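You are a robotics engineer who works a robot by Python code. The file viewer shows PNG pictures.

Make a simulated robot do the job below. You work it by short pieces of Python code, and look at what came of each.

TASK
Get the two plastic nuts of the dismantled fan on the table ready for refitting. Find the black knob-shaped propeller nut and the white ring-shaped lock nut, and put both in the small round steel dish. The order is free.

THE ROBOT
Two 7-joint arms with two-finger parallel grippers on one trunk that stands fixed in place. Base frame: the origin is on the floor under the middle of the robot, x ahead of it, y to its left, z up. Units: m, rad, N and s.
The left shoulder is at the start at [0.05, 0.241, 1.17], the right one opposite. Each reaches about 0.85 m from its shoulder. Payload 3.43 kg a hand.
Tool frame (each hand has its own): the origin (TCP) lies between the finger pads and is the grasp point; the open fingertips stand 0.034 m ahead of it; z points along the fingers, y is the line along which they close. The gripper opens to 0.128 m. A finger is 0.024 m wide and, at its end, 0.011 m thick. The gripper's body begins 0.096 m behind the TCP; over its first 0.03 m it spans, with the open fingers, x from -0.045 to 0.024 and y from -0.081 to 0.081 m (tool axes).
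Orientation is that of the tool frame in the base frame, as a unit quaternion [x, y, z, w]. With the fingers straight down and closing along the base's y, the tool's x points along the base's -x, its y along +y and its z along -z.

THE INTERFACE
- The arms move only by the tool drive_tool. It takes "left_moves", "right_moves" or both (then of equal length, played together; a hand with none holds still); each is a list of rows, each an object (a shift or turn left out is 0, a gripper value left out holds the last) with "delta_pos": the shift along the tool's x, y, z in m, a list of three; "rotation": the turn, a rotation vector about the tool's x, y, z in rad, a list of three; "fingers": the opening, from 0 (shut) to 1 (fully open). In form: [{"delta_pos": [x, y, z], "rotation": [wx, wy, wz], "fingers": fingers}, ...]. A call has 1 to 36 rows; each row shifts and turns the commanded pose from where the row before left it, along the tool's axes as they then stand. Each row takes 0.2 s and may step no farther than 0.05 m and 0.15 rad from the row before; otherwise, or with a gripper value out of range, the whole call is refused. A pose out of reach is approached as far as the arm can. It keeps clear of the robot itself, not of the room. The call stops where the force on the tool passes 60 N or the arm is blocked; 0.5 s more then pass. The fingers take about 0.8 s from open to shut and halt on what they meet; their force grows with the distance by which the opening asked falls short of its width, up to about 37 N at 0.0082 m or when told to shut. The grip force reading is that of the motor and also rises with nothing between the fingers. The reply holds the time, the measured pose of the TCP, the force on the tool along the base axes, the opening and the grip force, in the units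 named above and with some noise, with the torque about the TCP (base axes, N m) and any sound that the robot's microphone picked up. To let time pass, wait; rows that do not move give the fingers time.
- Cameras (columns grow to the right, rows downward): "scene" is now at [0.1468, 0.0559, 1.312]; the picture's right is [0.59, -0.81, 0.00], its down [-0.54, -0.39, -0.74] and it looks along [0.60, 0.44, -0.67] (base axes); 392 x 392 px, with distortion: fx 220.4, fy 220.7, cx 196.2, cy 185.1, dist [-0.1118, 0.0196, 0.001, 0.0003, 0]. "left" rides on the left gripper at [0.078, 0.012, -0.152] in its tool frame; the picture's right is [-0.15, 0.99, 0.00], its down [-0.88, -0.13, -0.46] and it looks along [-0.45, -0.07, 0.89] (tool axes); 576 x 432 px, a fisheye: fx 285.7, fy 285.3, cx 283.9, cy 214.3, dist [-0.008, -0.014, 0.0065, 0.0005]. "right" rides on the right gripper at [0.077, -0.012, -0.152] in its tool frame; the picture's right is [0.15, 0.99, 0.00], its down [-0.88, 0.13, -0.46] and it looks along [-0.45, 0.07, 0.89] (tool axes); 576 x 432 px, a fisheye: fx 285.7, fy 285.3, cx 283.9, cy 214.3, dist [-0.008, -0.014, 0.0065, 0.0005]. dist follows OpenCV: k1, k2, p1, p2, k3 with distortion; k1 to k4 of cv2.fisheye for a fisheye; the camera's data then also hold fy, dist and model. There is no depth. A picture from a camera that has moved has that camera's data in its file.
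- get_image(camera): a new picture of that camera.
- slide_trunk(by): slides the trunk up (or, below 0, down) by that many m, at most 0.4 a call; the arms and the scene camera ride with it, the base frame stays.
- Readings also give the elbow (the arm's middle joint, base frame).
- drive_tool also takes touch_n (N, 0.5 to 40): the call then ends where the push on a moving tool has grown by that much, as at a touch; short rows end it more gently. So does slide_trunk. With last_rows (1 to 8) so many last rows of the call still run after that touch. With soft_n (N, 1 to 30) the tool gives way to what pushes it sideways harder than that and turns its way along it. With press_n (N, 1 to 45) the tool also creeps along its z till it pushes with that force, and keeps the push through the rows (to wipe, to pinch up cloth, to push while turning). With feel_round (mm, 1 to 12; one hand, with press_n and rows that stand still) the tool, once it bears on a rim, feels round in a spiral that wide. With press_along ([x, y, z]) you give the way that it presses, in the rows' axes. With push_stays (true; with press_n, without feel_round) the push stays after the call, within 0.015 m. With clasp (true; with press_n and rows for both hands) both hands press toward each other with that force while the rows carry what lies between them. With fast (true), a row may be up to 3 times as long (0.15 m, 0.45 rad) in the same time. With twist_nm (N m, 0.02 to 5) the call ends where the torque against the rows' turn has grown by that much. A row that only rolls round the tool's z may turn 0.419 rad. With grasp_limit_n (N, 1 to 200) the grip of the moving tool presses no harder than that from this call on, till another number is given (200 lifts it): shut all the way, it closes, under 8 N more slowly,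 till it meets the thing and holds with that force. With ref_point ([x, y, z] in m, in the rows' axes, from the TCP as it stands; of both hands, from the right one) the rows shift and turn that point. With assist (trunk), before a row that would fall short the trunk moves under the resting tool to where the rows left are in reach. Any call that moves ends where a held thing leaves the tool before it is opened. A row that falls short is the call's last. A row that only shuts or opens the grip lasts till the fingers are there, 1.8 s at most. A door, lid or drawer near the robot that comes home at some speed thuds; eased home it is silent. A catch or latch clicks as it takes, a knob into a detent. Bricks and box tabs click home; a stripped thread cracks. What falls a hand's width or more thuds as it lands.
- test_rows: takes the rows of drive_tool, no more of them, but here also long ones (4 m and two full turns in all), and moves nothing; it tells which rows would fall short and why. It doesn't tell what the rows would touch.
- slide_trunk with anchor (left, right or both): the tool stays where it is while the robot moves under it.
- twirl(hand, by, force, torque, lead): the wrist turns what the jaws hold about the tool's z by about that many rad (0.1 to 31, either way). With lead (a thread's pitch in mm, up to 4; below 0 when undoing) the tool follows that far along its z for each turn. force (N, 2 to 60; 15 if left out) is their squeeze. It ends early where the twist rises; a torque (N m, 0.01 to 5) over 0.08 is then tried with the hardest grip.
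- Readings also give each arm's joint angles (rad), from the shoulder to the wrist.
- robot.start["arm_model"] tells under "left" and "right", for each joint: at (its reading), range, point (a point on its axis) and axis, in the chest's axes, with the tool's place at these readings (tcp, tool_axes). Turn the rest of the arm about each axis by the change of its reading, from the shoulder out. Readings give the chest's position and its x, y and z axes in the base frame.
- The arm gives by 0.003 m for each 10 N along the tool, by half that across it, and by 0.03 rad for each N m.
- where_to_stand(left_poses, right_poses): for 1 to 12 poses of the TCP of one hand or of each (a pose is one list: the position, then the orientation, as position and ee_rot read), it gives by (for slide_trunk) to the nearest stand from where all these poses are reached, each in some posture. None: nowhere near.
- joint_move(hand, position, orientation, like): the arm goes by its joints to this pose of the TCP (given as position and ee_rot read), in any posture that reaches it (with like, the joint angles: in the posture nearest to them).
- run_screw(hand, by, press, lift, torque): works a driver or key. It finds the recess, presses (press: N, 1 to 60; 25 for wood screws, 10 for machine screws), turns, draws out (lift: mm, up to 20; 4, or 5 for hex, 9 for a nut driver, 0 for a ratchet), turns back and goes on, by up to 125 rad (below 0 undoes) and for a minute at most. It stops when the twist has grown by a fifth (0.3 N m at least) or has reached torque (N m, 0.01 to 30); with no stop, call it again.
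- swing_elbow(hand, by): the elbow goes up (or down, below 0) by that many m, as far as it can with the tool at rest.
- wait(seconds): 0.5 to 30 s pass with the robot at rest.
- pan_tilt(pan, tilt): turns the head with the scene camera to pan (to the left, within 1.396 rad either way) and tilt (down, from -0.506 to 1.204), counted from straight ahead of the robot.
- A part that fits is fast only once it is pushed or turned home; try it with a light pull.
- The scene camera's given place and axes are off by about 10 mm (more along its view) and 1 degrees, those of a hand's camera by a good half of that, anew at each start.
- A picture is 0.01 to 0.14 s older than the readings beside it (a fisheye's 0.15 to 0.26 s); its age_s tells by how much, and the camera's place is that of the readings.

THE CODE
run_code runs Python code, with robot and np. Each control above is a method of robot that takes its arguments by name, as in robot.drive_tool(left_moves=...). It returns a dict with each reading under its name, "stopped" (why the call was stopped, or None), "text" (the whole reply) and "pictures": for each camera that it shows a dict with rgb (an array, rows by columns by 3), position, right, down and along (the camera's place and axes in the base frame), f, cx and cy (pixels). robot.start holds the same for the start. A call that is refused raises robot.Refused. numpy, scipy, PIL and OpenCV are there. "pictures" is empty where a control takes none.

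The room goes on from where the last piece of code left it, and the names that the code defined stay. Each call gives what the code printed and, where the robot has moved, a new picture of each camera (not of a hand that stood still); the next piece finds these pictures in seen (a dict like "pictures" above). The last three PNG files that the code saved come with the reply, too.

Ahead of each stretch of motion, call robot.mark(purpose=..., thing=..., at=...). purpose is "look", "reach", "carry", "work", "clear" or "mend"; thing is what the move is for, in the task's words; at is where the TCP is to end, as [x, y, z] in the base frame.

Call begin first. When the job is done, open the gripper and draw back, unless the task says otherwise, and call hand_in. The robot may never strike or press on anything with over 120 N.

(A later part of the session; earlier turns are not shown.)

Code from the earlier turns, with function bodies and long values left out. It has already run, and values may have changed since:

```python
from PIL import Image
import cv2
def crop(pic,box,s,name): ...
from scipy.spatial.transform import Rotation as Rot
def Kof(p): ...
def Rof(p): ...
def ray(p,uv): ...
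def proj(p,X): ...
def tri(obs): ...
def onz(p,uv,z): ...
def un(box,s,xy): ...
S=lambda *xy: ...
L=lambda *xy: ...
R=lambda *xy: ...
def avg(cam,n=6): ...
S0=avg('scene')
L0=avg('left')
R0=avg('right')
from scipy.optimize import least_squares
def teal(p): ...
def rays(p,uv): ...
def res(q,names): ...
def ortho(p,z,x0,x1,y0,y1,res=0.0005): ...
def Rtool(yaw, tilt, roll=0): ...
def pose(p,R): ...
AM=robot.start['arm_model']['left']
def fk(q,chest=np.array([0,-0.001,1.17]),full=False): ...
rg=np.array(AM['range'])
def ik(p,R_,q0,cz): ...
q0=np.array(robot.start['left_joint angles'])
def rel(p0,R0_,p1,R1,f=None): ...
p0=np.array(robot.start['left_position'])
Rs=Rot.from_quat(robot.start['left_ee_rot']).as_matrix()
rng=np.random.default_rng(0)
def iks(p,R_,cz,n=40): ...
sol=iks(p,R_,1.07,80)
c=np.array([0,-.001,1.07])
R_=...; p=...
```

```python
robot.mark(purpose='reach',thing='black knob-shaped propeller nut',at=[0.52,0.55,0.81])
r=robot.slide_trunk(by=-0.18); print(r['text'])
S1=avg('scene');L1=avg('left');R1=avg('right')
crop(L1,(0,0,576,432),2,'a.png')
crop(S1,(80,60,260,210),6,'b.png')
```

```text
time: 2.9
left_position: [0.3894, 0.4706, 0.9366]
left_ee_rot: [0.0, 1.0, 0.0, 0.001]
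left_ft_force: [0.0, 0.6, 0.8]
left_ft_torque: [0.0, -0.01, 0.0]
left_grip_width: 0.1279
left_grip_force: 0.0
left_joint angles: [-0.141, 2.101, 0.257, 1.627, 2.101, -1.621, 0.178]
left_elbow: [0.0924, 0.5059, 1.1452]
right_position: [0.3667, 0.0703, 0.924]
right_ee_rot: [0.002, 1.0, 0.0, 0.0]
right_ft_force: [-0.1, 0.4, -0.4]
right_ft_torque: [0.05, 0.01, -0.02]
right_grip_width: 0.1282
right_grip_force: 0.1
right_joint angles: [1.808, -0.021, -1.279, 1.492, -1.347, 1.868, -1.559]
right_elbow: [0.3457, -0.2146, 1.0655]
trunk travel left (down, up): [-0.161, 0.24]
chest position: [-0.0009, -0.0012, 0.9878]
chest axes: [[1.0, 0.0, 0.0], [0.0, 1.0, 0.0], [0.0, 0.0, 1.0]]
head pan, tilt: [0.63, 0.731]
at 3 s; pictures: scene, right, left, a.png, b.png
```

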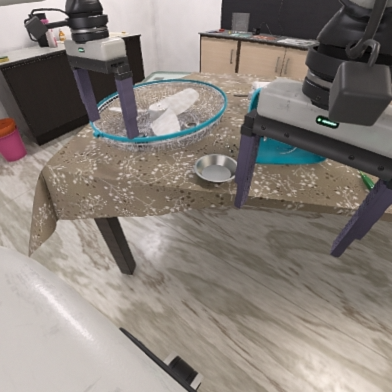

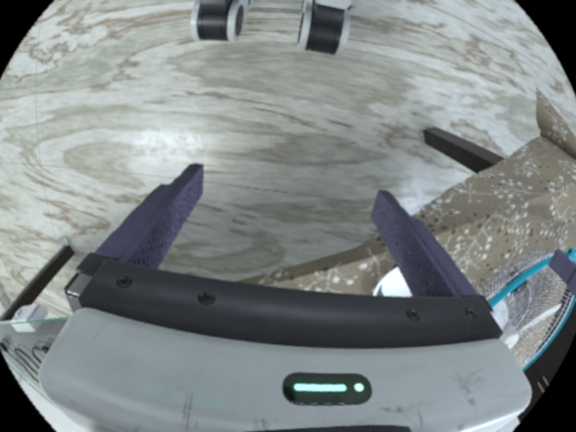

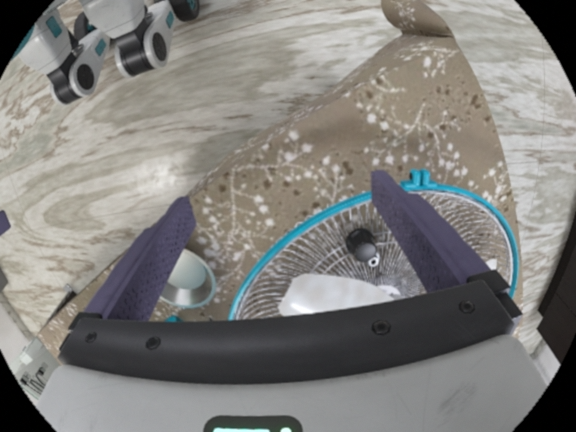

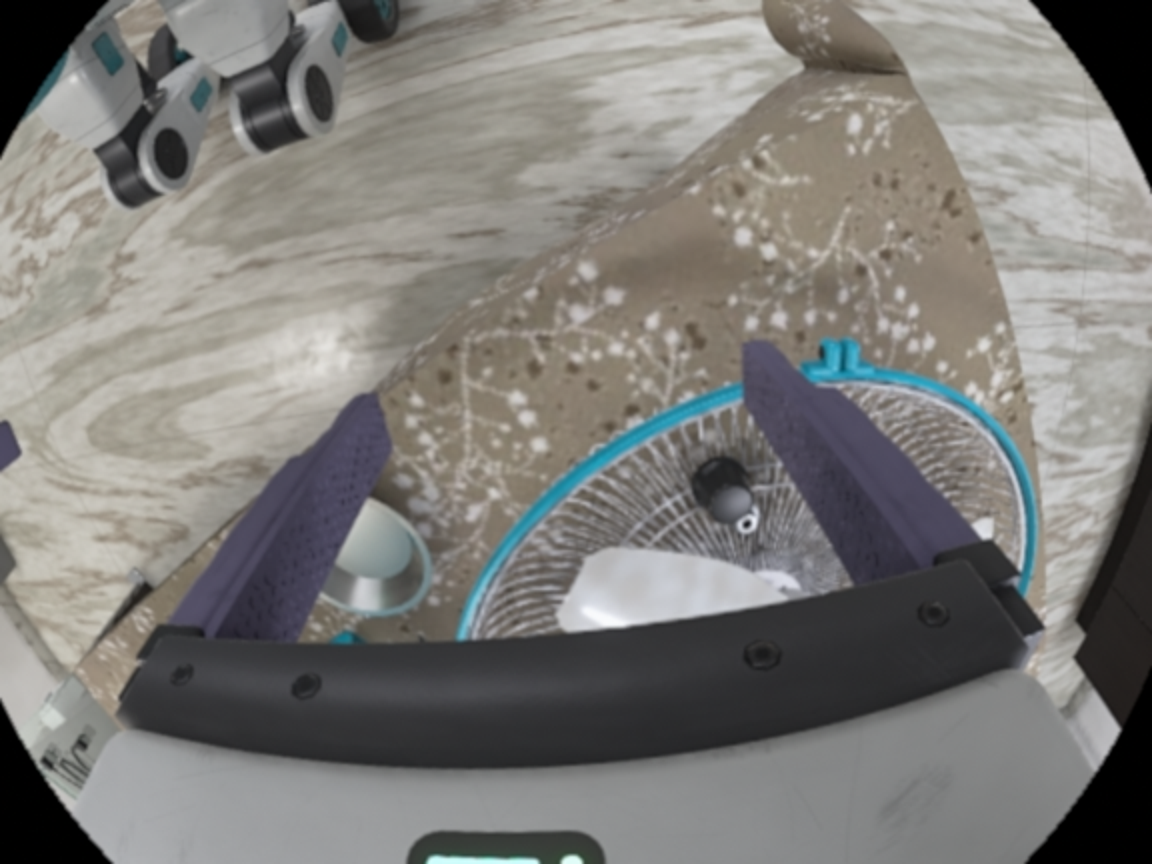

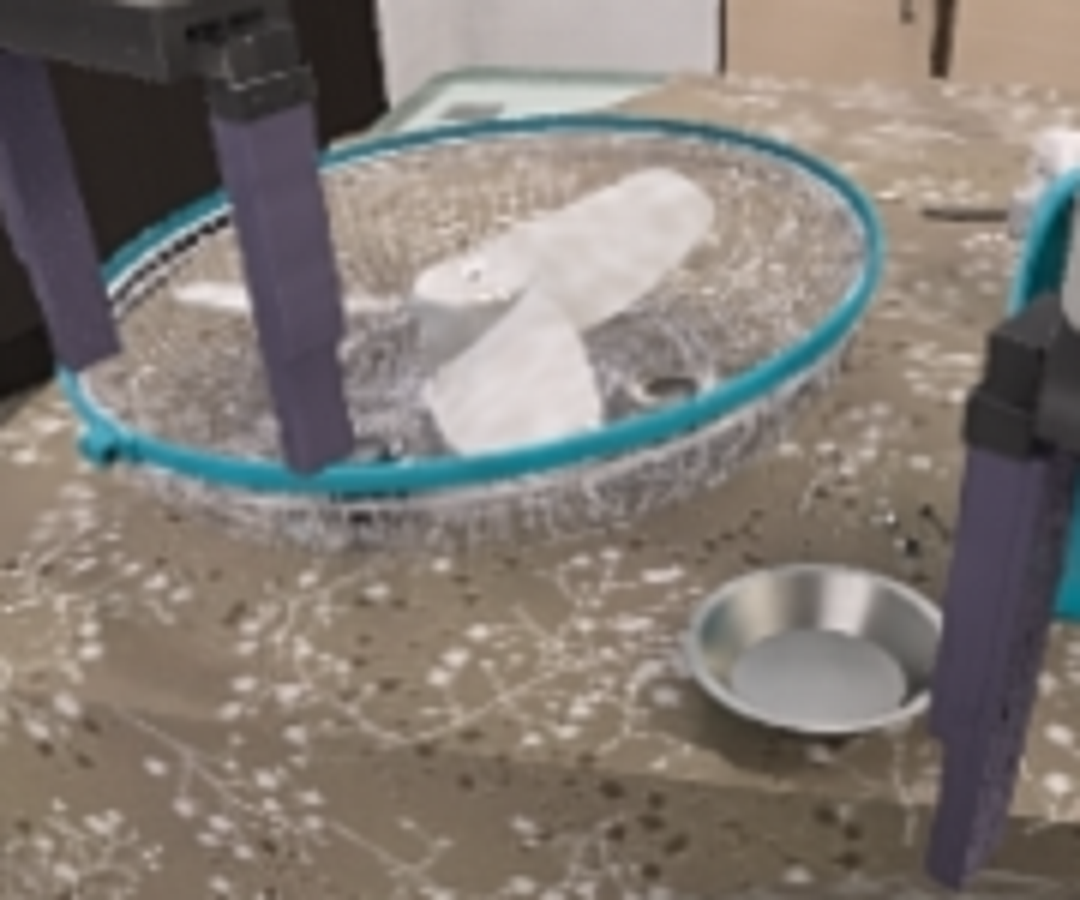

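```python
from scipy.spatial.transform import Slerp
state={'p':np.array(r['left_position']),'R':Rot.from_quat(r['left_ee_rot']).as_matrix(),'f':1.0}
def mkrows(poses):
    rows=[];p,R_=state['p'],state['R']
    for p1,R1,f in poses:
        rows.append(rel(p,R_,p1,R1,f));p,R_=np.array(p1),R1
    return rows
def line(p1,R1,f1=None,n=8,ease=True,start=None):
    p,R_,f=start or (state['p'],state['R'],state['f']); f1=f if f1 is None else f1
    sl=Slerp([0,1],Rot.from_matrix([R_,R1]));out=[]
    for i in range(1,n+1):
        s=i/n; s=(1-np.cos(np.pi*s))/2 if ease else s
        out.append((p+(np.array(p1)-p)*s,sl(min(s,1)).as_matrix(),f+(f1-f)*s))
    return out
def show(r):
    print('stopped',r['stopped'],'| t',r['time'],'| p',r['left_position'],'| q',r['left_ee_rot'],'| F',r['left_ft_force'],'| T',r['left_ft_torque'],'| w',r['left_grip_width'],r['left_grip_force'],'| j',r['left_joint angles'])
    for l in r['text'].splitlines():
        if not l.startswith(('left_','right_','time','chest','head','trunk')): print(l)
def go(poses,**kw):
    rows=mkrows(poses); t=robot.test_rows(left_moves=rows)['text']
    if 'every row' not in t: print('NOT MOVED',t); return None
    r=robot.drive_tool(left_moves=rows,**kw); show(r)
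    if r['stopped']: state['p']=np.array(r['left_position']);state['R']=Rot.from_quat(r['left_ee_rot']).as_matrix()
    else: state['p'],state['R']=np.array(poses[-1][0]),poses[-1][1]
    state['f']=poses[-1][2]
    return r
r=go(line([0.515,0.549,0.905],Rtool(0,0),0.6,n=7))
L2=avg('left')
crop(L2,(170,90,430,330),4,'a.png')
Image.fromarray(ortho(L2,0.785,0.44,0.78,0.38,0.68,0.0003)).save('b.png')
```

```text
stopped None | t 5.1 | p [0.5146, 0.5487, 0.9019] | q [0.0, 1.0, 0.001, 0.0] | F [0.0, -0.4, -0.2] | T [0.02, 0.02, 0.03] | w 0.0759 0.0 | j [-0.841, 2.347, 0.48, 0.81, 2.267, -1.573, -0.26]
left joints allow a turn about the tool's z of: [2.793, -3.316]
at 5 s; pictures: scene, left, a.png, b.png
```

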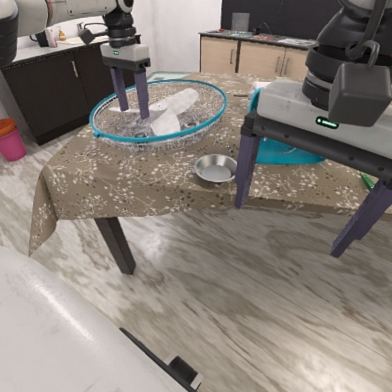

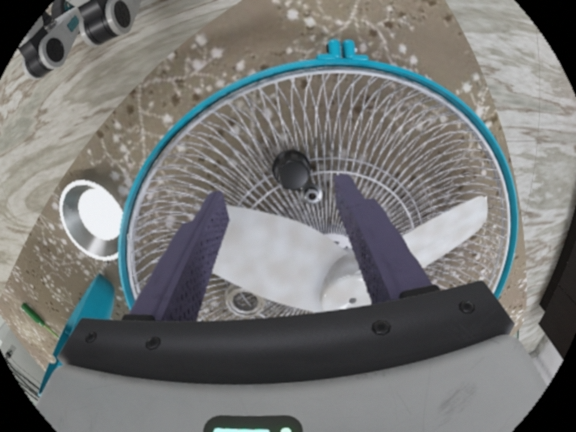

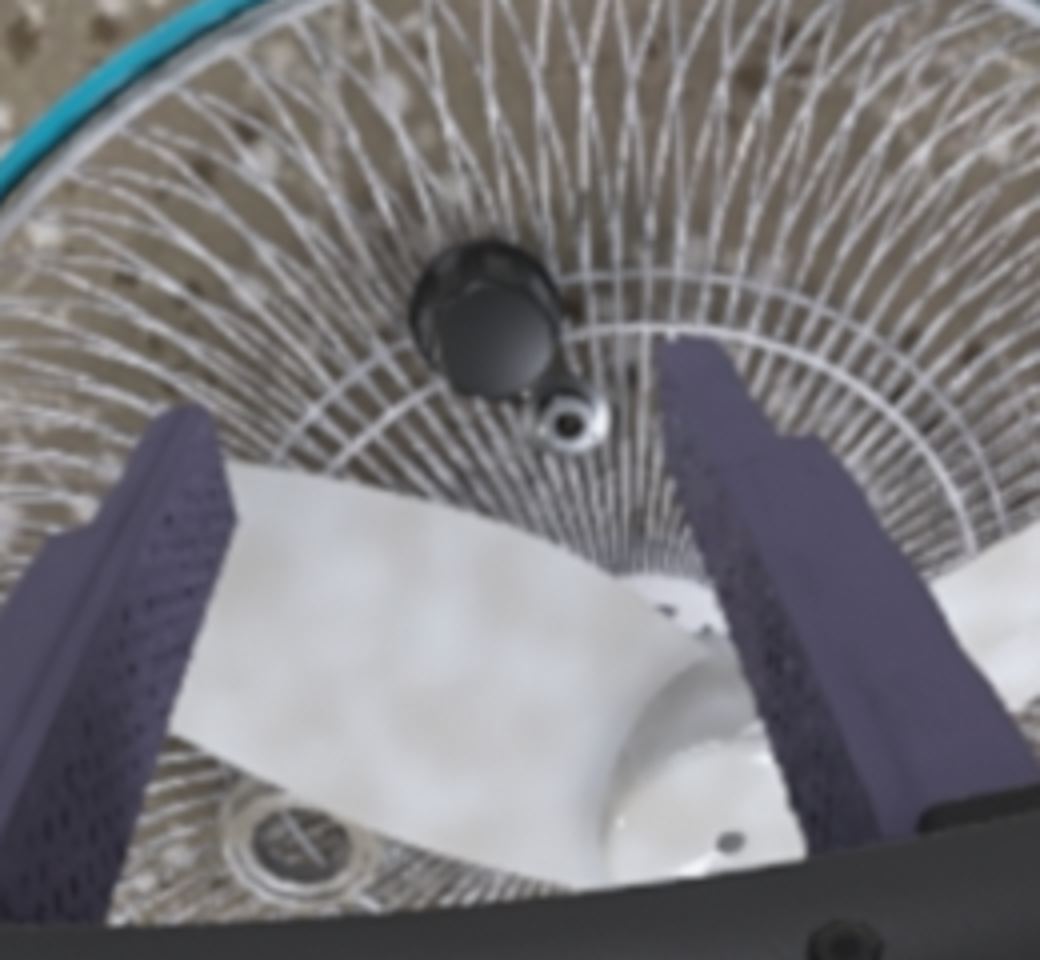

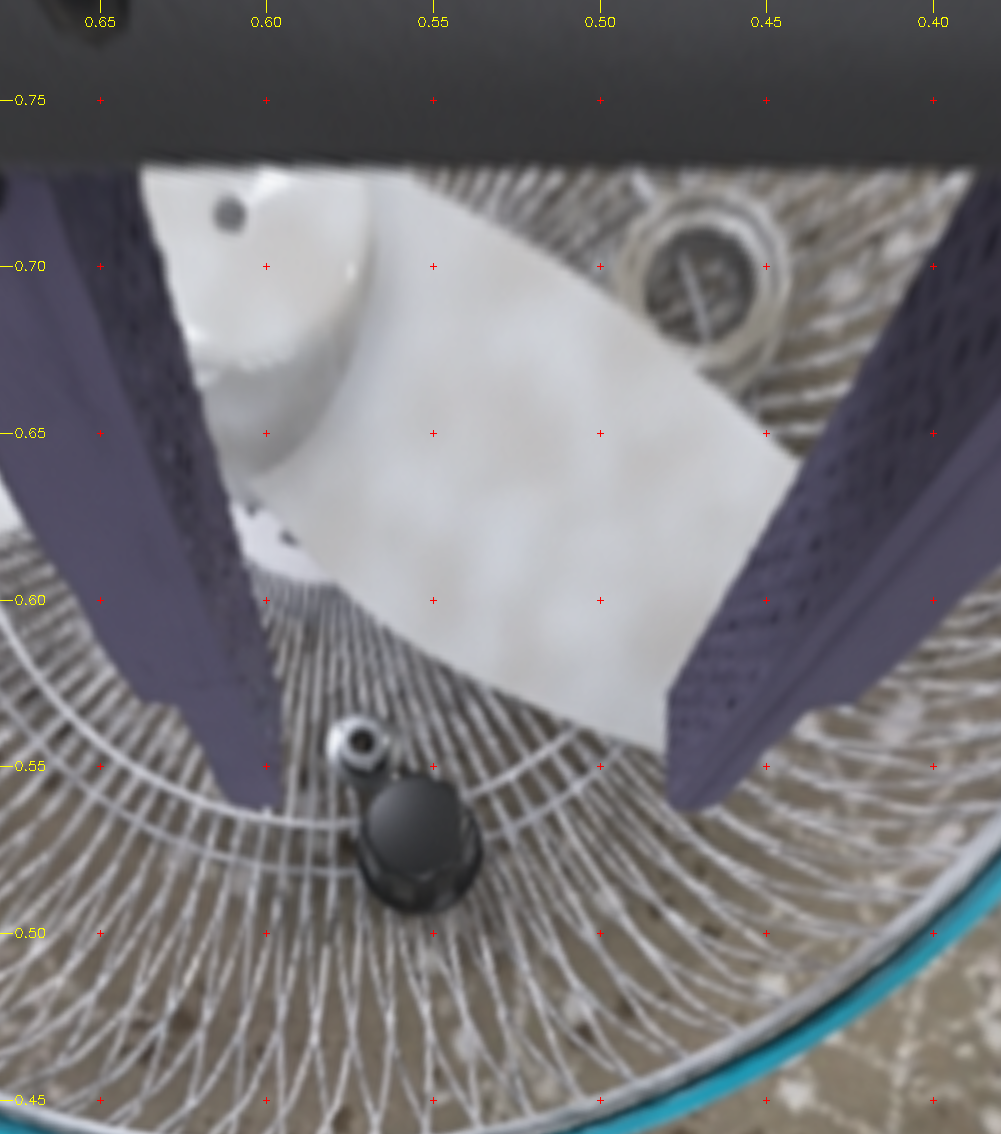

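```python
def multi(items,name,half=20,s=12,cols=3):
    tiles=[]
    for nm,p,X in items:
        c=proj(p,X)[0].round().astype(int); box=(c[0]-half,c[1]-half,c[0]+half,c[1]+half)
        im=np.array(Image.fromarray(p['rgb']).crop(box).resize((2*half*s,)*2,Image.BICUBIC))
        for u in range(box[0],box[2]):
            if u%5==0:
                x=int((u-box[0]+.5)*s);cv2.line(im,(x,0),(x,6),(255,255,0),1);cv2.putText(im,str(u),(x-12,18),0,0.38,(255,255,0),1)
        for v in range(box[1],box[3]):
            if v%5==0:
                y=int((v-box[1]+.5)*s);cv2.line(im,(0,y),(6,y),(255,255,0),1);cv2.putText(im,str(v),(8,y+4),0,0.38,(255,255,0),1)
                for u in range(box[0],box[2]):
                    if u%5==0: cv2.circle(im,(int((u-box[0]+.5)*s),y),1,(255,0,0),-1)
        cv2.putText(im,nm,(im.shape[1]-90,im.shape[0]-8),0,0.5,(0,255,0),1)
        tiles.append(im)
    while len(tiles)%cols: tiles.append(np.zeros_like(tiles[0]))
    Image.fromarray(np.vstack([np.hstack(tiles[i:i+cols]) for i in range(0,len(tiles),cols)])).save(name)
def bright(p,g=0.6):
    q=dict(p);q['rgb']=((p['rgb']/255.)**g*255).astype(np.uint8);return q
K=[0.538,0.558,0.785];G=[0.69,0.47,0.79]
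multi([('L0',bright(L0),K),('L1',bright(L1),K),('L2',bright(L2),K),('S0',bright(S0),K),('R0',bright(R0),K)],'a.png',half=30,s=8)
multi([('L0',L0,G),('L2',L2,G),('S0',S0,G),('L0',L0,[.666,.6,.838]),('L2',L2,[.666,.6,.838]),('S0',S0,[.666,.6,.838])],'b.png',half=24,s=10)
C=[0.42,0.604,0.835];Dd=[0.555,0.287,0.77]
multi([('L0',L0,C),('L1',L1,C),('L2',L2,C),('S0',S0,C),('S1',S1,C),('R0',R0,C)],'c.png',half=24,s=10)
```

```text
at 5 s; pictures: a.png, b.png, c.png
```

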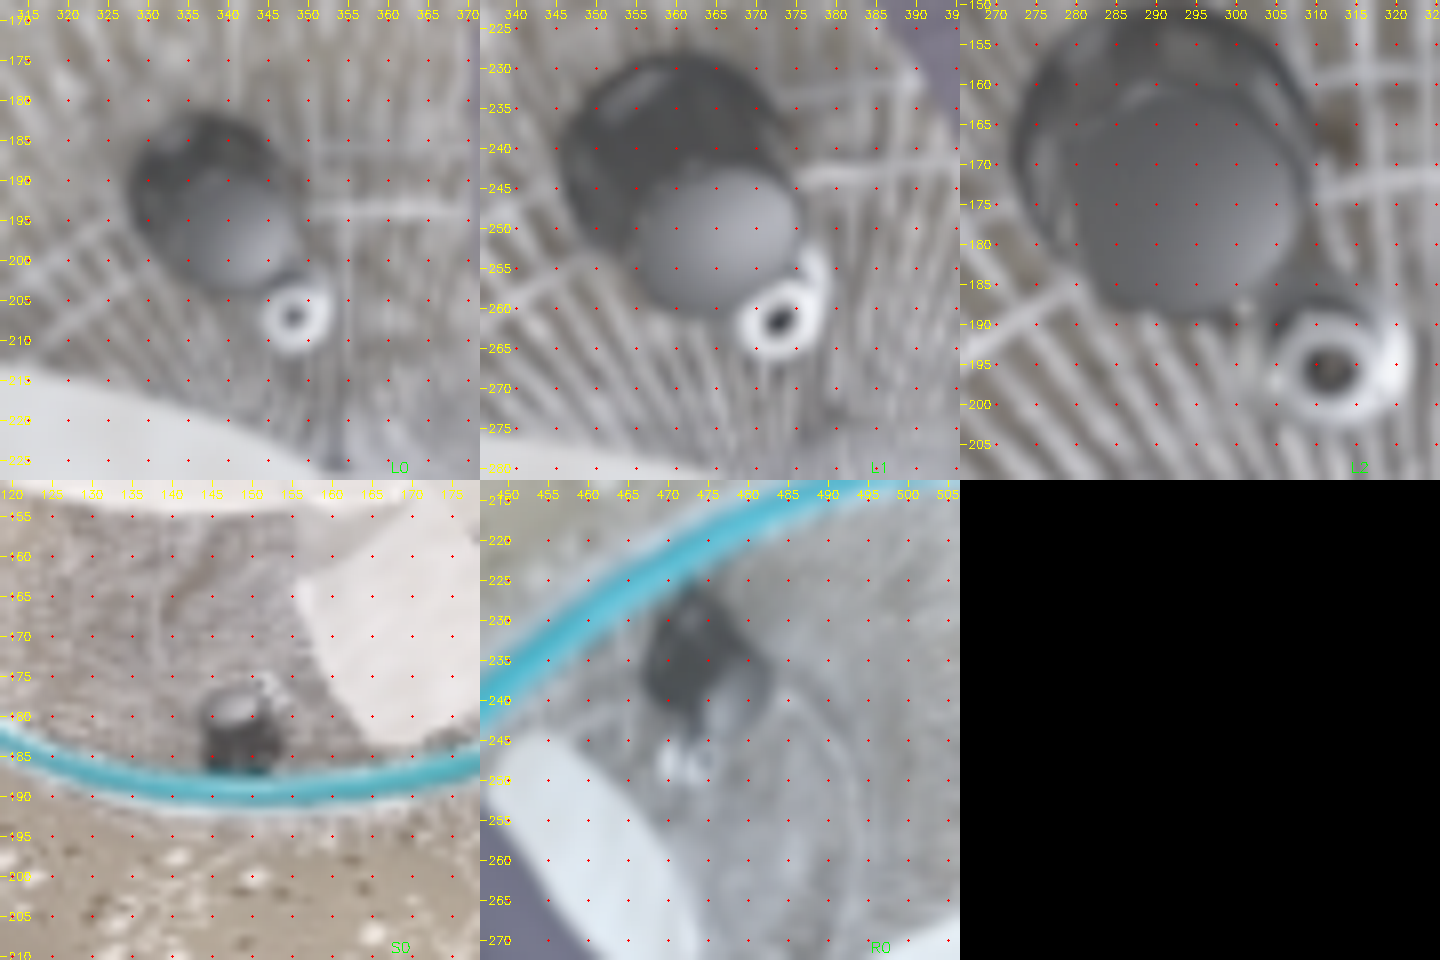

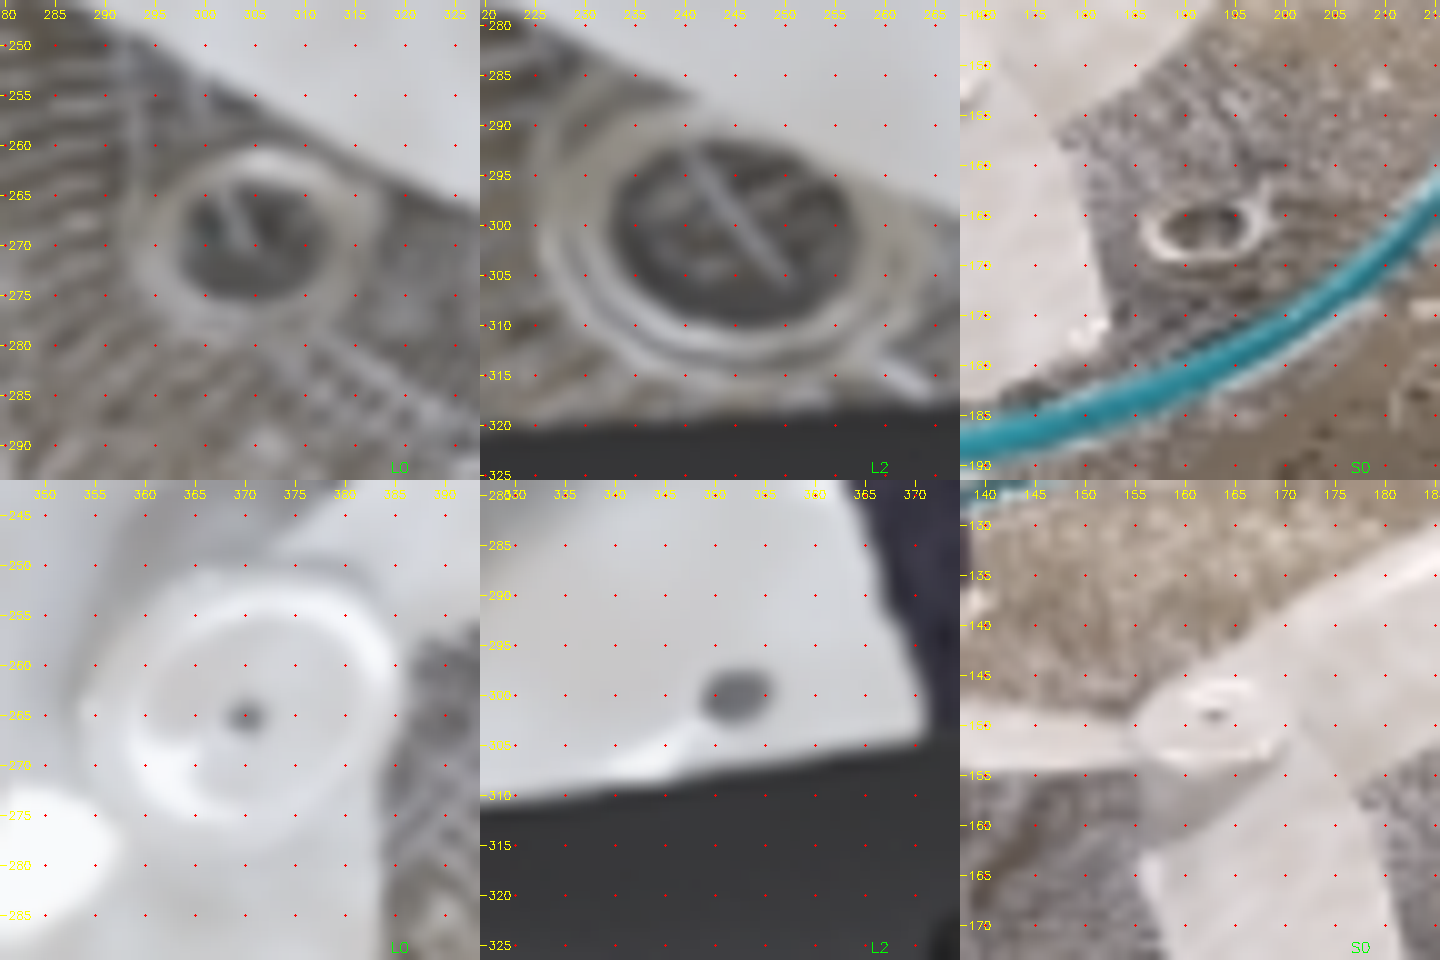

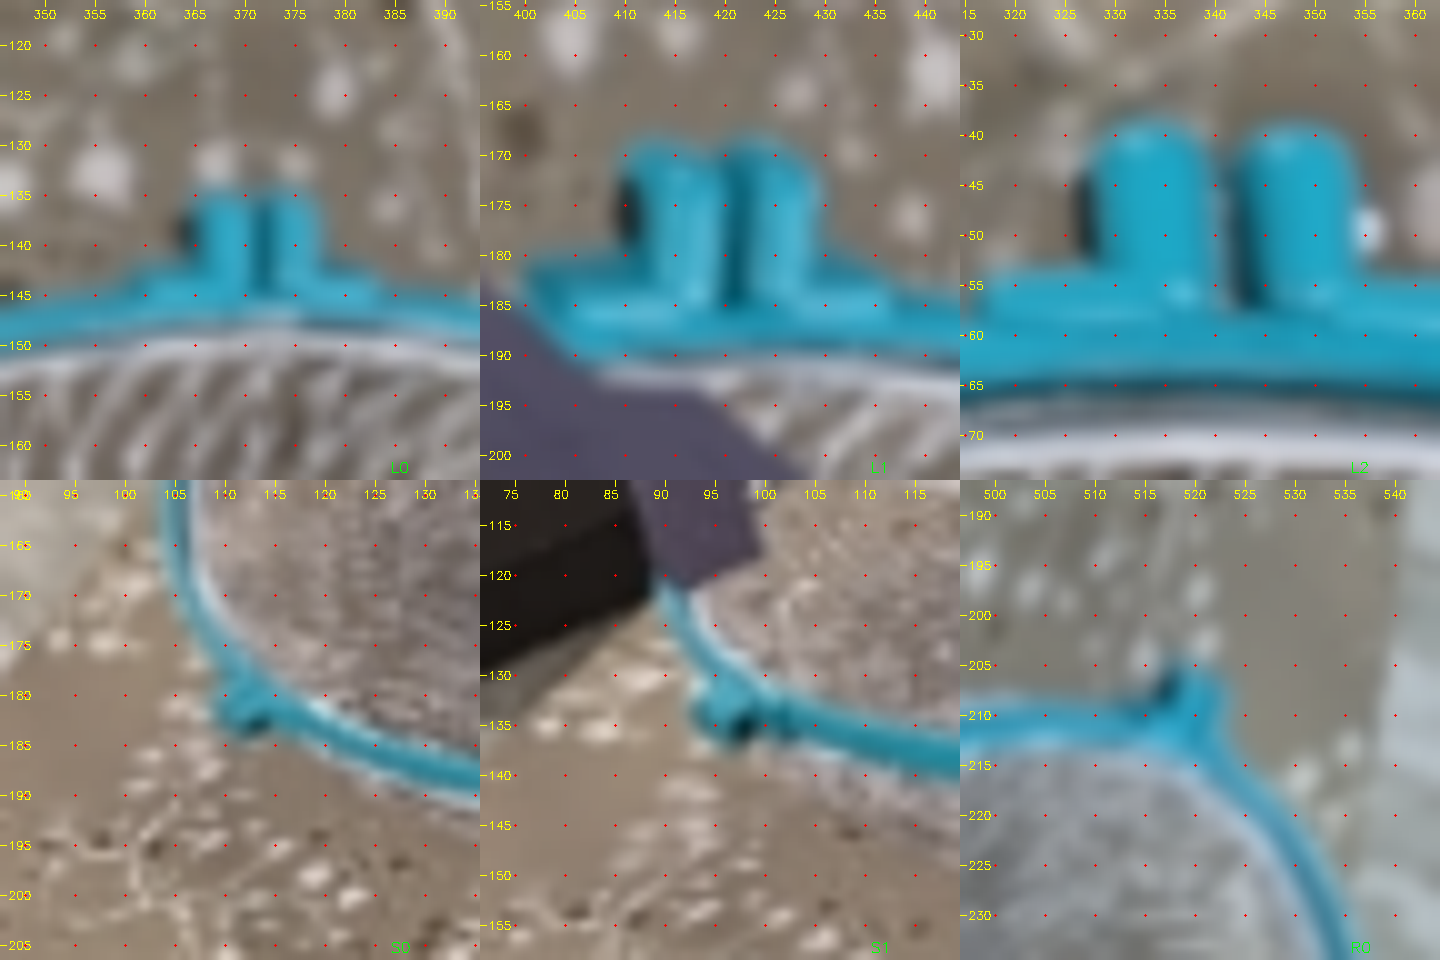

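```python
views={'L0':L0,'L1':L1,'L2':L2,'S0':S0,'S1':S1,'R0':R0,'R1':R1}
obs={
'steel':{'L0':(348.2,207.1),'L1':(372.9,261.6),'L2':(311.8,195.7)},
'ktop':{'L0':(341.2,196.6),'L1':(365.3,251.7),'L2':(293.6,175.0),'S0':(147.8,178.9),'R0':(478.3,239.3)},
'hub':{'L0':(370.1,265.2),'L2':(352.2,300.2),'S0':(163,148.9),'S1':un((80,60),6,(475,274))},
'ring':{'L0':(304.7,269.5),'L2':(244.9,300.9),'S0':(191.9,166.5)},
'screw':{'L0':(364.2,138.7),'L1':(410.5,176),'L2':(327.2,48.3),'S0':(113.2,182.4),'S1':(98,135.3),'R0':(517,207.6)},
}
for k,o in obs.items(): print(k,tri([(views[v],uv) for v,uv in o.items() if v[0]=='L']),tri([(views[v],uv) for v,uv in o.items()]))
def ortho_raw(p,z,x0,x1,y0,y1,res):
    xs=x1-np.arange(int(round((x1-x0)/res)))*res; ys=y1-np.arange(int(round((y1-y0)/res)))*res
    Y,X=np.meshgrid(ys,xs); uv=proj(p,np.c_[X.ravel(),Y.ravel(),np.full(X.size,z)]).astype(np.float32)
    return cv2.remap(p['rgb'],uv[:,0].reshape(X.shape),uv[:,1].reshape(X.shape),cv2.INTER_CUBIC)
O={k:ortho_raw(p,0.75,0.2,0.8,0.1,0.8,0.0015) for k,p in views.items()}
Image.fromarray(np.vstack([np.hstack([O['L0'],O['L1'],O['L2']]),np.hstack([O['S0'],O['S1'],O['R0']])])).save('a.png')
Rn=Rot.from_quat(r['left_ee_rot']).as_matrix();pn=np.array(r['left_position'])
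its=[]
for s in (-1,1):
    pts=[pn+Rn@np.array([x,s*(0.0759/2+y),0.034]) for x in(-.012,.012) for y in (0,.011)]
    print(proj(L2,pts)); its.append(('L2',bright(L2),np.mean(pts,0)))
for s in (-1,1):
    pts=[p0+Rs@np.array([x,s*(0.128/2+y),0.034]) for x in(-.012,.012) for y in (0,.011)]
    print(proj(L0,pts)); its.append(('L0',bright(L0),np.mean(pts,0)))
multi(its,'b.png',half=28,s=10,cols=2)
```

```text
steel (array([0.5625, 0.5712, 0.7757]), [0.0005, 0.0011, 0.0013]) (array([0.5625, 0.5712, 0.7757]), [0.0005, 0.0011, 0.0013])
ktop (array([0.5302, 0.5555, 0.7933]), [0.0007, 0.0012, 0.001]) (array([0.5302, 0.5551, 0.7931]), [0.001, 0.0008, 0.0012, 0.0065, 0.007])
hub (array([0.674 , 0.6035, 0.8255]), [0.0001, 0.0001]) (array([0.6694, 0.601 , 0.835 ]), [0.0025, 0.0038, 0.0033, 0.0034])
ring (array([0.6926, 0.4708, 0.7862]), [0.0002, 0.0002]) (array([0.6876, 0.4719, 0.7942]), [0.0013, 0.0023, 0.0029])
screw (array([0.4173, 0.5953, 0.8317]), [0.0004, 0.0005, 0.0009]) (array([0.4178, 0.5937, 0.8358]), [0.0013, 0.0019, 0.0018, 0.0064, 0.0021, 0.0063])
[[235.8796 213.4135]
 [221.838  215.3415]
 [228.6637 183.5778]
 [214.0781 185.92  ]]
[[338.2322 199.7373]
 [352.9044 197.8314]
 [335.7695 168.5647]
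 [351.1409 166.7249]]
[[201.3413 220.1651]
 [188.414  221.9192]
 [192.8791 191.5502]
 [179.5589 193.8006]]
[[370.3178 197.9268]
 [384.274  196.1475]
 [369.4646 167.0889]
 [384.0438 165.513 ]]
at 5 s; pictures: a.png, b.png
```

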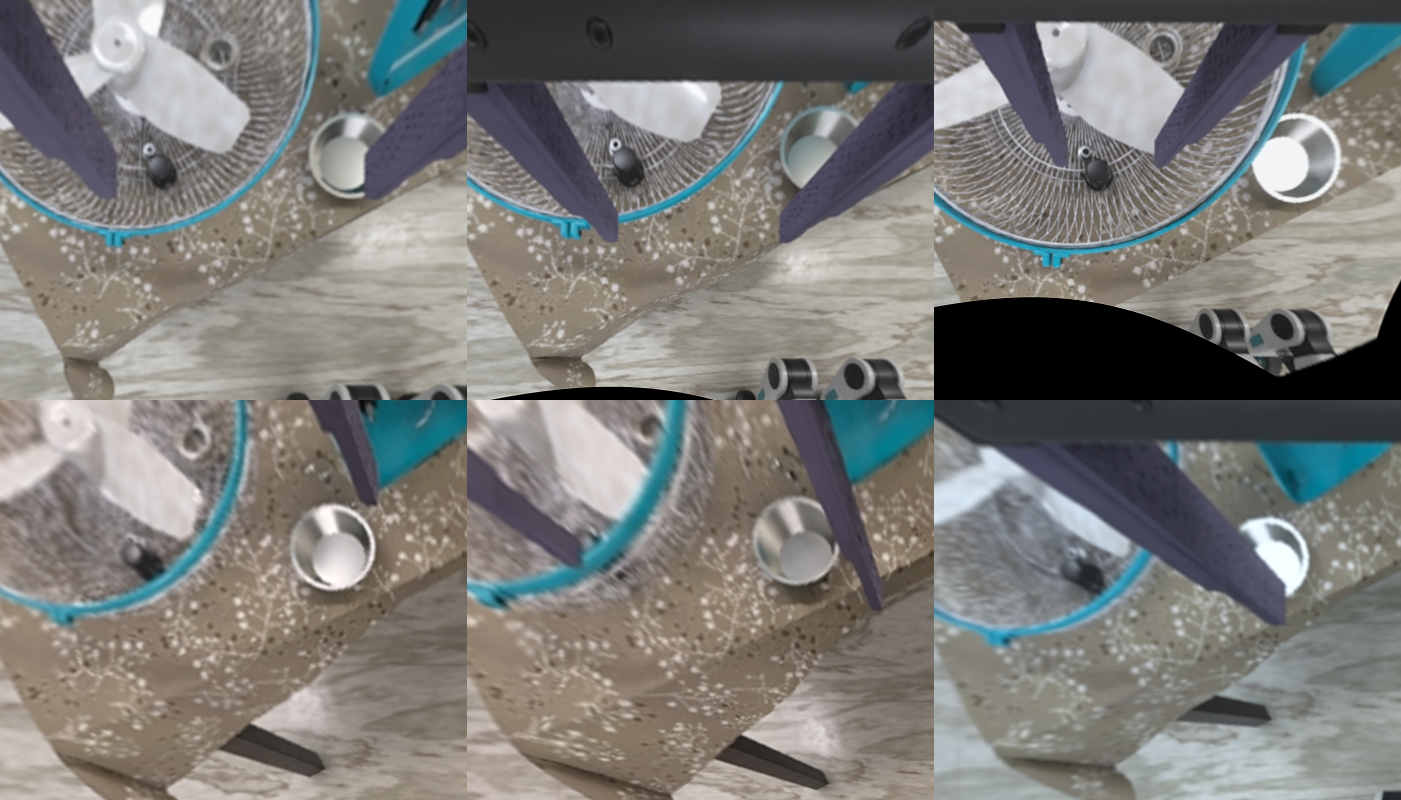

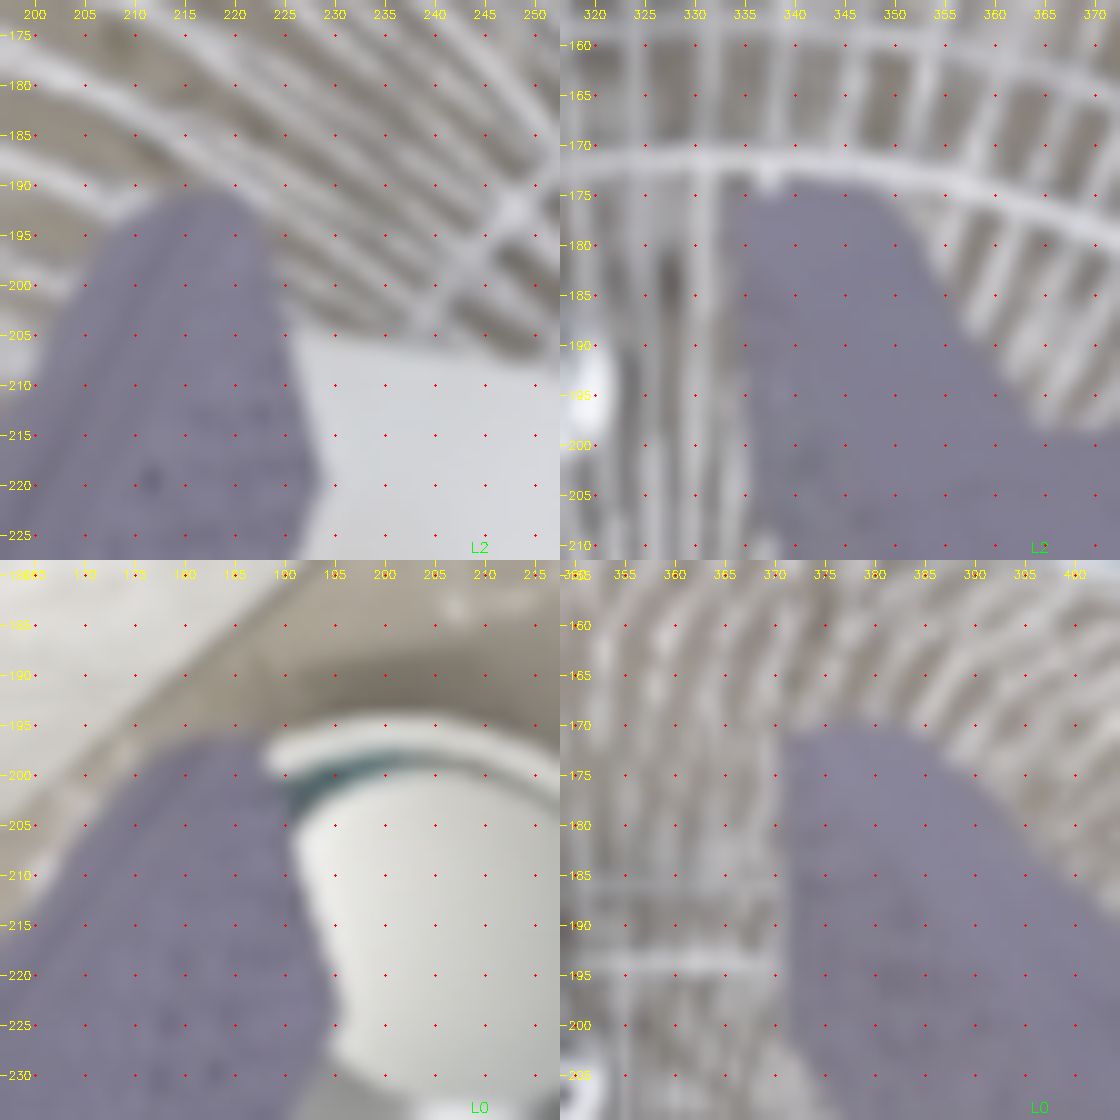

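```python
def hp(im):
    g=cv2.cvtColor(im,cv2.COLOR_RGB2GRAY).astype(np.float32);return cv2.GaussianBlur(g,(0,0),1.2)-cv2.GaussianBlur(g,(0,0),10)
def match(pa,pb,X,h=0.024,sr=0.022,res=0.001,thr=0.72):
    x,y,z=X
    a=hp(ortho_raw(pa,z,x-h,x+h,y-h,y+h,res));b=hp(ortho_raw(pb,z,x-h-sr,x+h+sr,y-h-sr,y+h+sr,res))
    c=cv2.matchTemplate(b,a,cv2.TM_CCOEFF_NORMED);i,j=np.unravel_index(c.argmax(),c.shape)
    if c[i,j]<thr or i in(0,c.shape[0]-1) or j in (0,c.shape[1]-1):return None
    di=(c[i-1,j]-c[i+1,j])/(2*(c[i-1,j]-2*c[i,j]+c[i+1,j]));dj=(c[i,j-1]-c[i,j+1])/(2*(c[i,j-1]-2*c[i,j]+c[i,j+1]))
    return tuple(proj(pb,[x+sr-(i+di)*res,y+sr-(j+dj)*res,z])[0])
cl=[(0.47,0.38),(0.45,0.42),(0.42,0.46),(0.40,0.50),(0.38,0.54),(0.36,0.6),(0.33,0.63),(0.38,0.66),(0.41,0.69),(0.29,0.66),(0.5,0.36),(0.36,0.70),(0.32,0.58),(0.45,0.74),(0.64,0.30),(0.70,0.30),(0.40,0.58),(0.42,0.52)]
for i,(x,y) in enumerate(cl):
    X=[x,y,0.75];o={'L0':tuple(proj(L0,X)[0])}
    for v in ['L1','L2','S0','S1','R0','R1']:
        m=match(L0,views[v],X)
        if m:o[v]=m
    if len(o)>1: obs['c%d'%i]=o
    print(i,list(o))
camT=np.array([0.0775,0.012,-0.152]);camR=np.mean([Rtool(0,0).T@Rof(p) for p in (L0,L1,L2)],0);print(camR)
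def toolcam(): 
    q=dict(L0);q['position']=camT;q['right'],q['down'],q['along']=camR.T;return q
def corr(p,e,d=None):
    q=dict(p);R_=Rof(p);q['position']=np.array(p['position'])+R_@e[:3];R_=R_@Rot.from_rotvec(e[3:]).as_matrix()
    if d is not None: q['position']=q['position']+d[:3];R_=Rot.from_rotvec(d[3:]).as_matrix()@R_
    q['right'],q['down'],q['along']=R_.T;return q
fing=[((-.012,-.038,.034),(228.8,220)),((.012,-.038,.034),(222,190)),((-.012,.038,.034),(335.8,206)),((.012,.038,.034),(334,174)),
((-.012,-.064,.034),(196,224)),((.012,-.064,.034),(188,195.5)),((-.012,.064,.034),(371.3,201)),((.012,.064,.034),(370.6,170.5))]
def BA():
    names=list(obs);vn=list(views);X0=np.array([tri([(views[v],uv) for v,uv in obs[k].items()])[0] for k in names])
    idx={v:[i for i,k in enumerate(names) if v in obs[k]] for v in vn};uvs={v:np.array([obs[names[i]][v] for i in idx[v]]) for v in vn}
    cloth=[i for i,k in enumerate(names) if k[0]=='c' and k[1].isdigit()]
    def unp(x):
        E={c:x[6*i:6*i+6] for i,c in enumerate('LSR')};Dv={v:x[18+6*i:24+6*i] for i,v in enumerate(vn)};n=18+6*len(vn)
        return E,Dv,x[n],x[n+1],x[n+2:].reshape(-1,3)
    def f(x):
        E,Dv,zt,gap,X=unp(x);o=[]
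        for v in vn:
            if idx[v]:o.append((proj(corr(views[v],E[v[0]],Dv[v]),X[idx[v]])-uvs[v]).ravel()/0.4)
            o.append(Dv[v]/np.r_[[.0007]*3,[.002]*3])
        for c,s in zip('LSR',(.6,1,.6)):o.append(E[c]/(s*np.r_[.007,.007,.012,[.012]*3]))
        o.append((X[cloth,2]-zt)/0.001);o.append([gap/0.001])
        F=np.array([a for a,b in fing]);F[:,1]+=np.sign(F[:,1])*gap
        o.append((proj(corr(toolcam(),E['L']),F)-np.array([b for a,b in fing])).ravel()/1.5)
        return np.concatenate(o)
    s=least_squares(f,np.r_[np.zeros(18+6*len(vn)),0.75,0,X0.ravel()],loss='soft_l1',f_scale=2,x_scale=0.002)
    E,Dv,zt,gap,X=unp(s.x);print('rms',np.sqrt(np.mean(s.fun**2)),'table',zt,'gap',gap,E)
    for k,x in zip(names,X):
        if not(k[0]=='c' and k[1].isdigit()):print(k,x)
    return E,{v:corr(views[v],E[v[0]],Dv[v]) for v in vn},dict(zip(names,X)),zt
E,V,XX,zt=BA()
print(proj(corr(toolcam(),E['L']),[a for a,b in fing])-np.array([b for a,b in fing]))
```

```text
0 ['L0', 'L1', 'L2', 'S0', 'S1', 'R0', 'R1']
1 ['L0', 'L1', 'S0', 'S1', 'R0', 'R1']
2 ['L0', 'L1', 'L2', 'S0', 'S1', 'R0', 'R1']
3 ['L0', 'L1', 'L2', 'S0', 'S1', 'R0', 'R1']
4 ['L0', 'L1', 'L2', 'R1']
5 ['L0', 'L1', 'S0', 'S1', 'R0', 'R1']
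6 ['L0', 'L1', 'S0', 'S1', 'R0']
7 ['L0', 'L1', 'S0', 'S1', 'R0', 'R1']
8 ['L0', 'L1', 'L2', 'S0', 'S1', 'R0', 'R1']
9 ['L0', 'L1']
10 ['L0', 'L1', 'S0', 'S1']
11 ['L0', 'L1', 'S0', 'S1', 'R0']
12 ['L0']
13 ['L0', 'L1', 'S0', 'S1']
14 ['L0']
15 ['L0']
16 ['L0', 'L1', 'L2', 'S0', 'S1', 'R0', 'R1']
17 ['L0', 'L1', 'S0', 'S1', 'R0', 'R1']
[[-0.1464 -0.8804 -0.451 ]
 [ 0.9893 -0.1306 -0.0663]
 [-0.0006 -0.4559  0.89  ]]
rms 0.36300305894068075 table 0.7498639211372817 gap 0.000632748057746029 {'L': array([ 0.0019, -0.0024,  0.0044,  0.006 ,  0.0027, -0.0007]), 'S': array([-0.003 ,  0.0024,  0.0026, -0.0082, -0.0023, -0.0047]), 'R': array([-0.006 , -0.0005, -0.0046, -0.0034,  0.0031, -0.0008])}
steel [0.5596 0.5743 0.7712]
ktop [0.5284 0.5586 0.7869]
hub [0.6666 0.6049 0.8254]
ring [0.6864 0.475  0.7845]
screw [0.4155 0.5982 0.8271]
[[ 1.4279 -0.0626]
 [ 0.6025 -0.3872]
 [-0.6548  0.1062]
 [-1.4038  0.2668]
 [ 1.2497  0.3135]
 [ 0.4044 -0.3948]
 [-0.958   0.4971]
 [-1.0766 -0.5984]]
at 5 s; pictures: none, as the robot has not moved
```

```python
print('base',tri([(V['L0'],(338,191.5)),(V['L1'],(360,241.5)),(V['L2'],(291,168)),(V['R0'],(471.5,233))]))
def circ(c,r,n=np.array([0,0,1.]),k=48):
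    n=np.array(n,float)/np.linalg.norm(n);a=np.cross([0,1,0],n);a/=np.linalg.norm(a);b=np.cross(n,a);t=np.linspace(0,2*np.pi,k,endpoint=False)
    return np.array(c)+r*(np.outer(np.cos(t),a)+np.outer(np.sin(t),b))
def over(items,curves,name,half=30,s=8,cols=3):
    tiles=[];cols_=[(255,0,0),(0,255,0),(255,255,0),(255,0,255),(0,128,255),(255,128,0)]
    for nm,p,X in items:
        c=proj(p,X)[0].round().astype(int); box=(c[0]-half,c[1]-half,c[0]+half,c[1]+half)
        im=np.array(Image.fromarray(p['rgb']).crop(box).resize((2*half*s,)*2,Image.BICUBIC))
        for j,C_ in enumerate(curves):
            for u in (proj(p,C_)-box[:2]+.5)*s: cv2.circle(im,(int(u[0]),int(u[1])),1,cols_[j%6],-1)
        cv2.putText(im,nm,(im.shape[1]-50,im.shape[0]-8),0,0.5,(0,255,0),1);tiles.append(im)
    while len(tiles)%cols: tiles.append(np.zeros_like(tiles[0]))
    Image.fromarray(np.vstack([np.hstack(tiles[i:i+cols]) for i in range(0,len(tiles),cols)])).save(name)
K=XX['ktop']
over([(v,bright(V[v]),K-[0,0,.01]) for v in ['L0','L1','L2','S0','R0']],[circ(K,.0135),circ([0.5275,0.558,0.766],.019)],'a.png')
def fitcirc(data,q0):
    def f(q):
        return np.concatenate([[np.hypot(*(onz(V[v],uv,q[2])[:2]-q[:2]))-q[3] for uv in pts] for v,pts in data.items()])
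    s=least_squares(f,q0);return s.x,np.abs(s.fun).max()
Dd=[0.55,0.29,0.77]
multi([(v,V[v],Dd) for v in ['L0','L1','L2','S0','S1','R0']],'b.png',half=45,s=6)
Image.fromarray(np.vstack([np.hstack([ortho(V[v],z,0.48,0.78,0.42,0.70,0.0006) for v in ['L0','L1','L2']]) for z in (0.765,0.81)])).save('c.png')
```

```text
base (array([0.5304, 0.5576, 0.7562]), [0.001, 0.0021, 0.0012, 0.0024])
at 5 s; pictures: a.png, b.png, c.png
```

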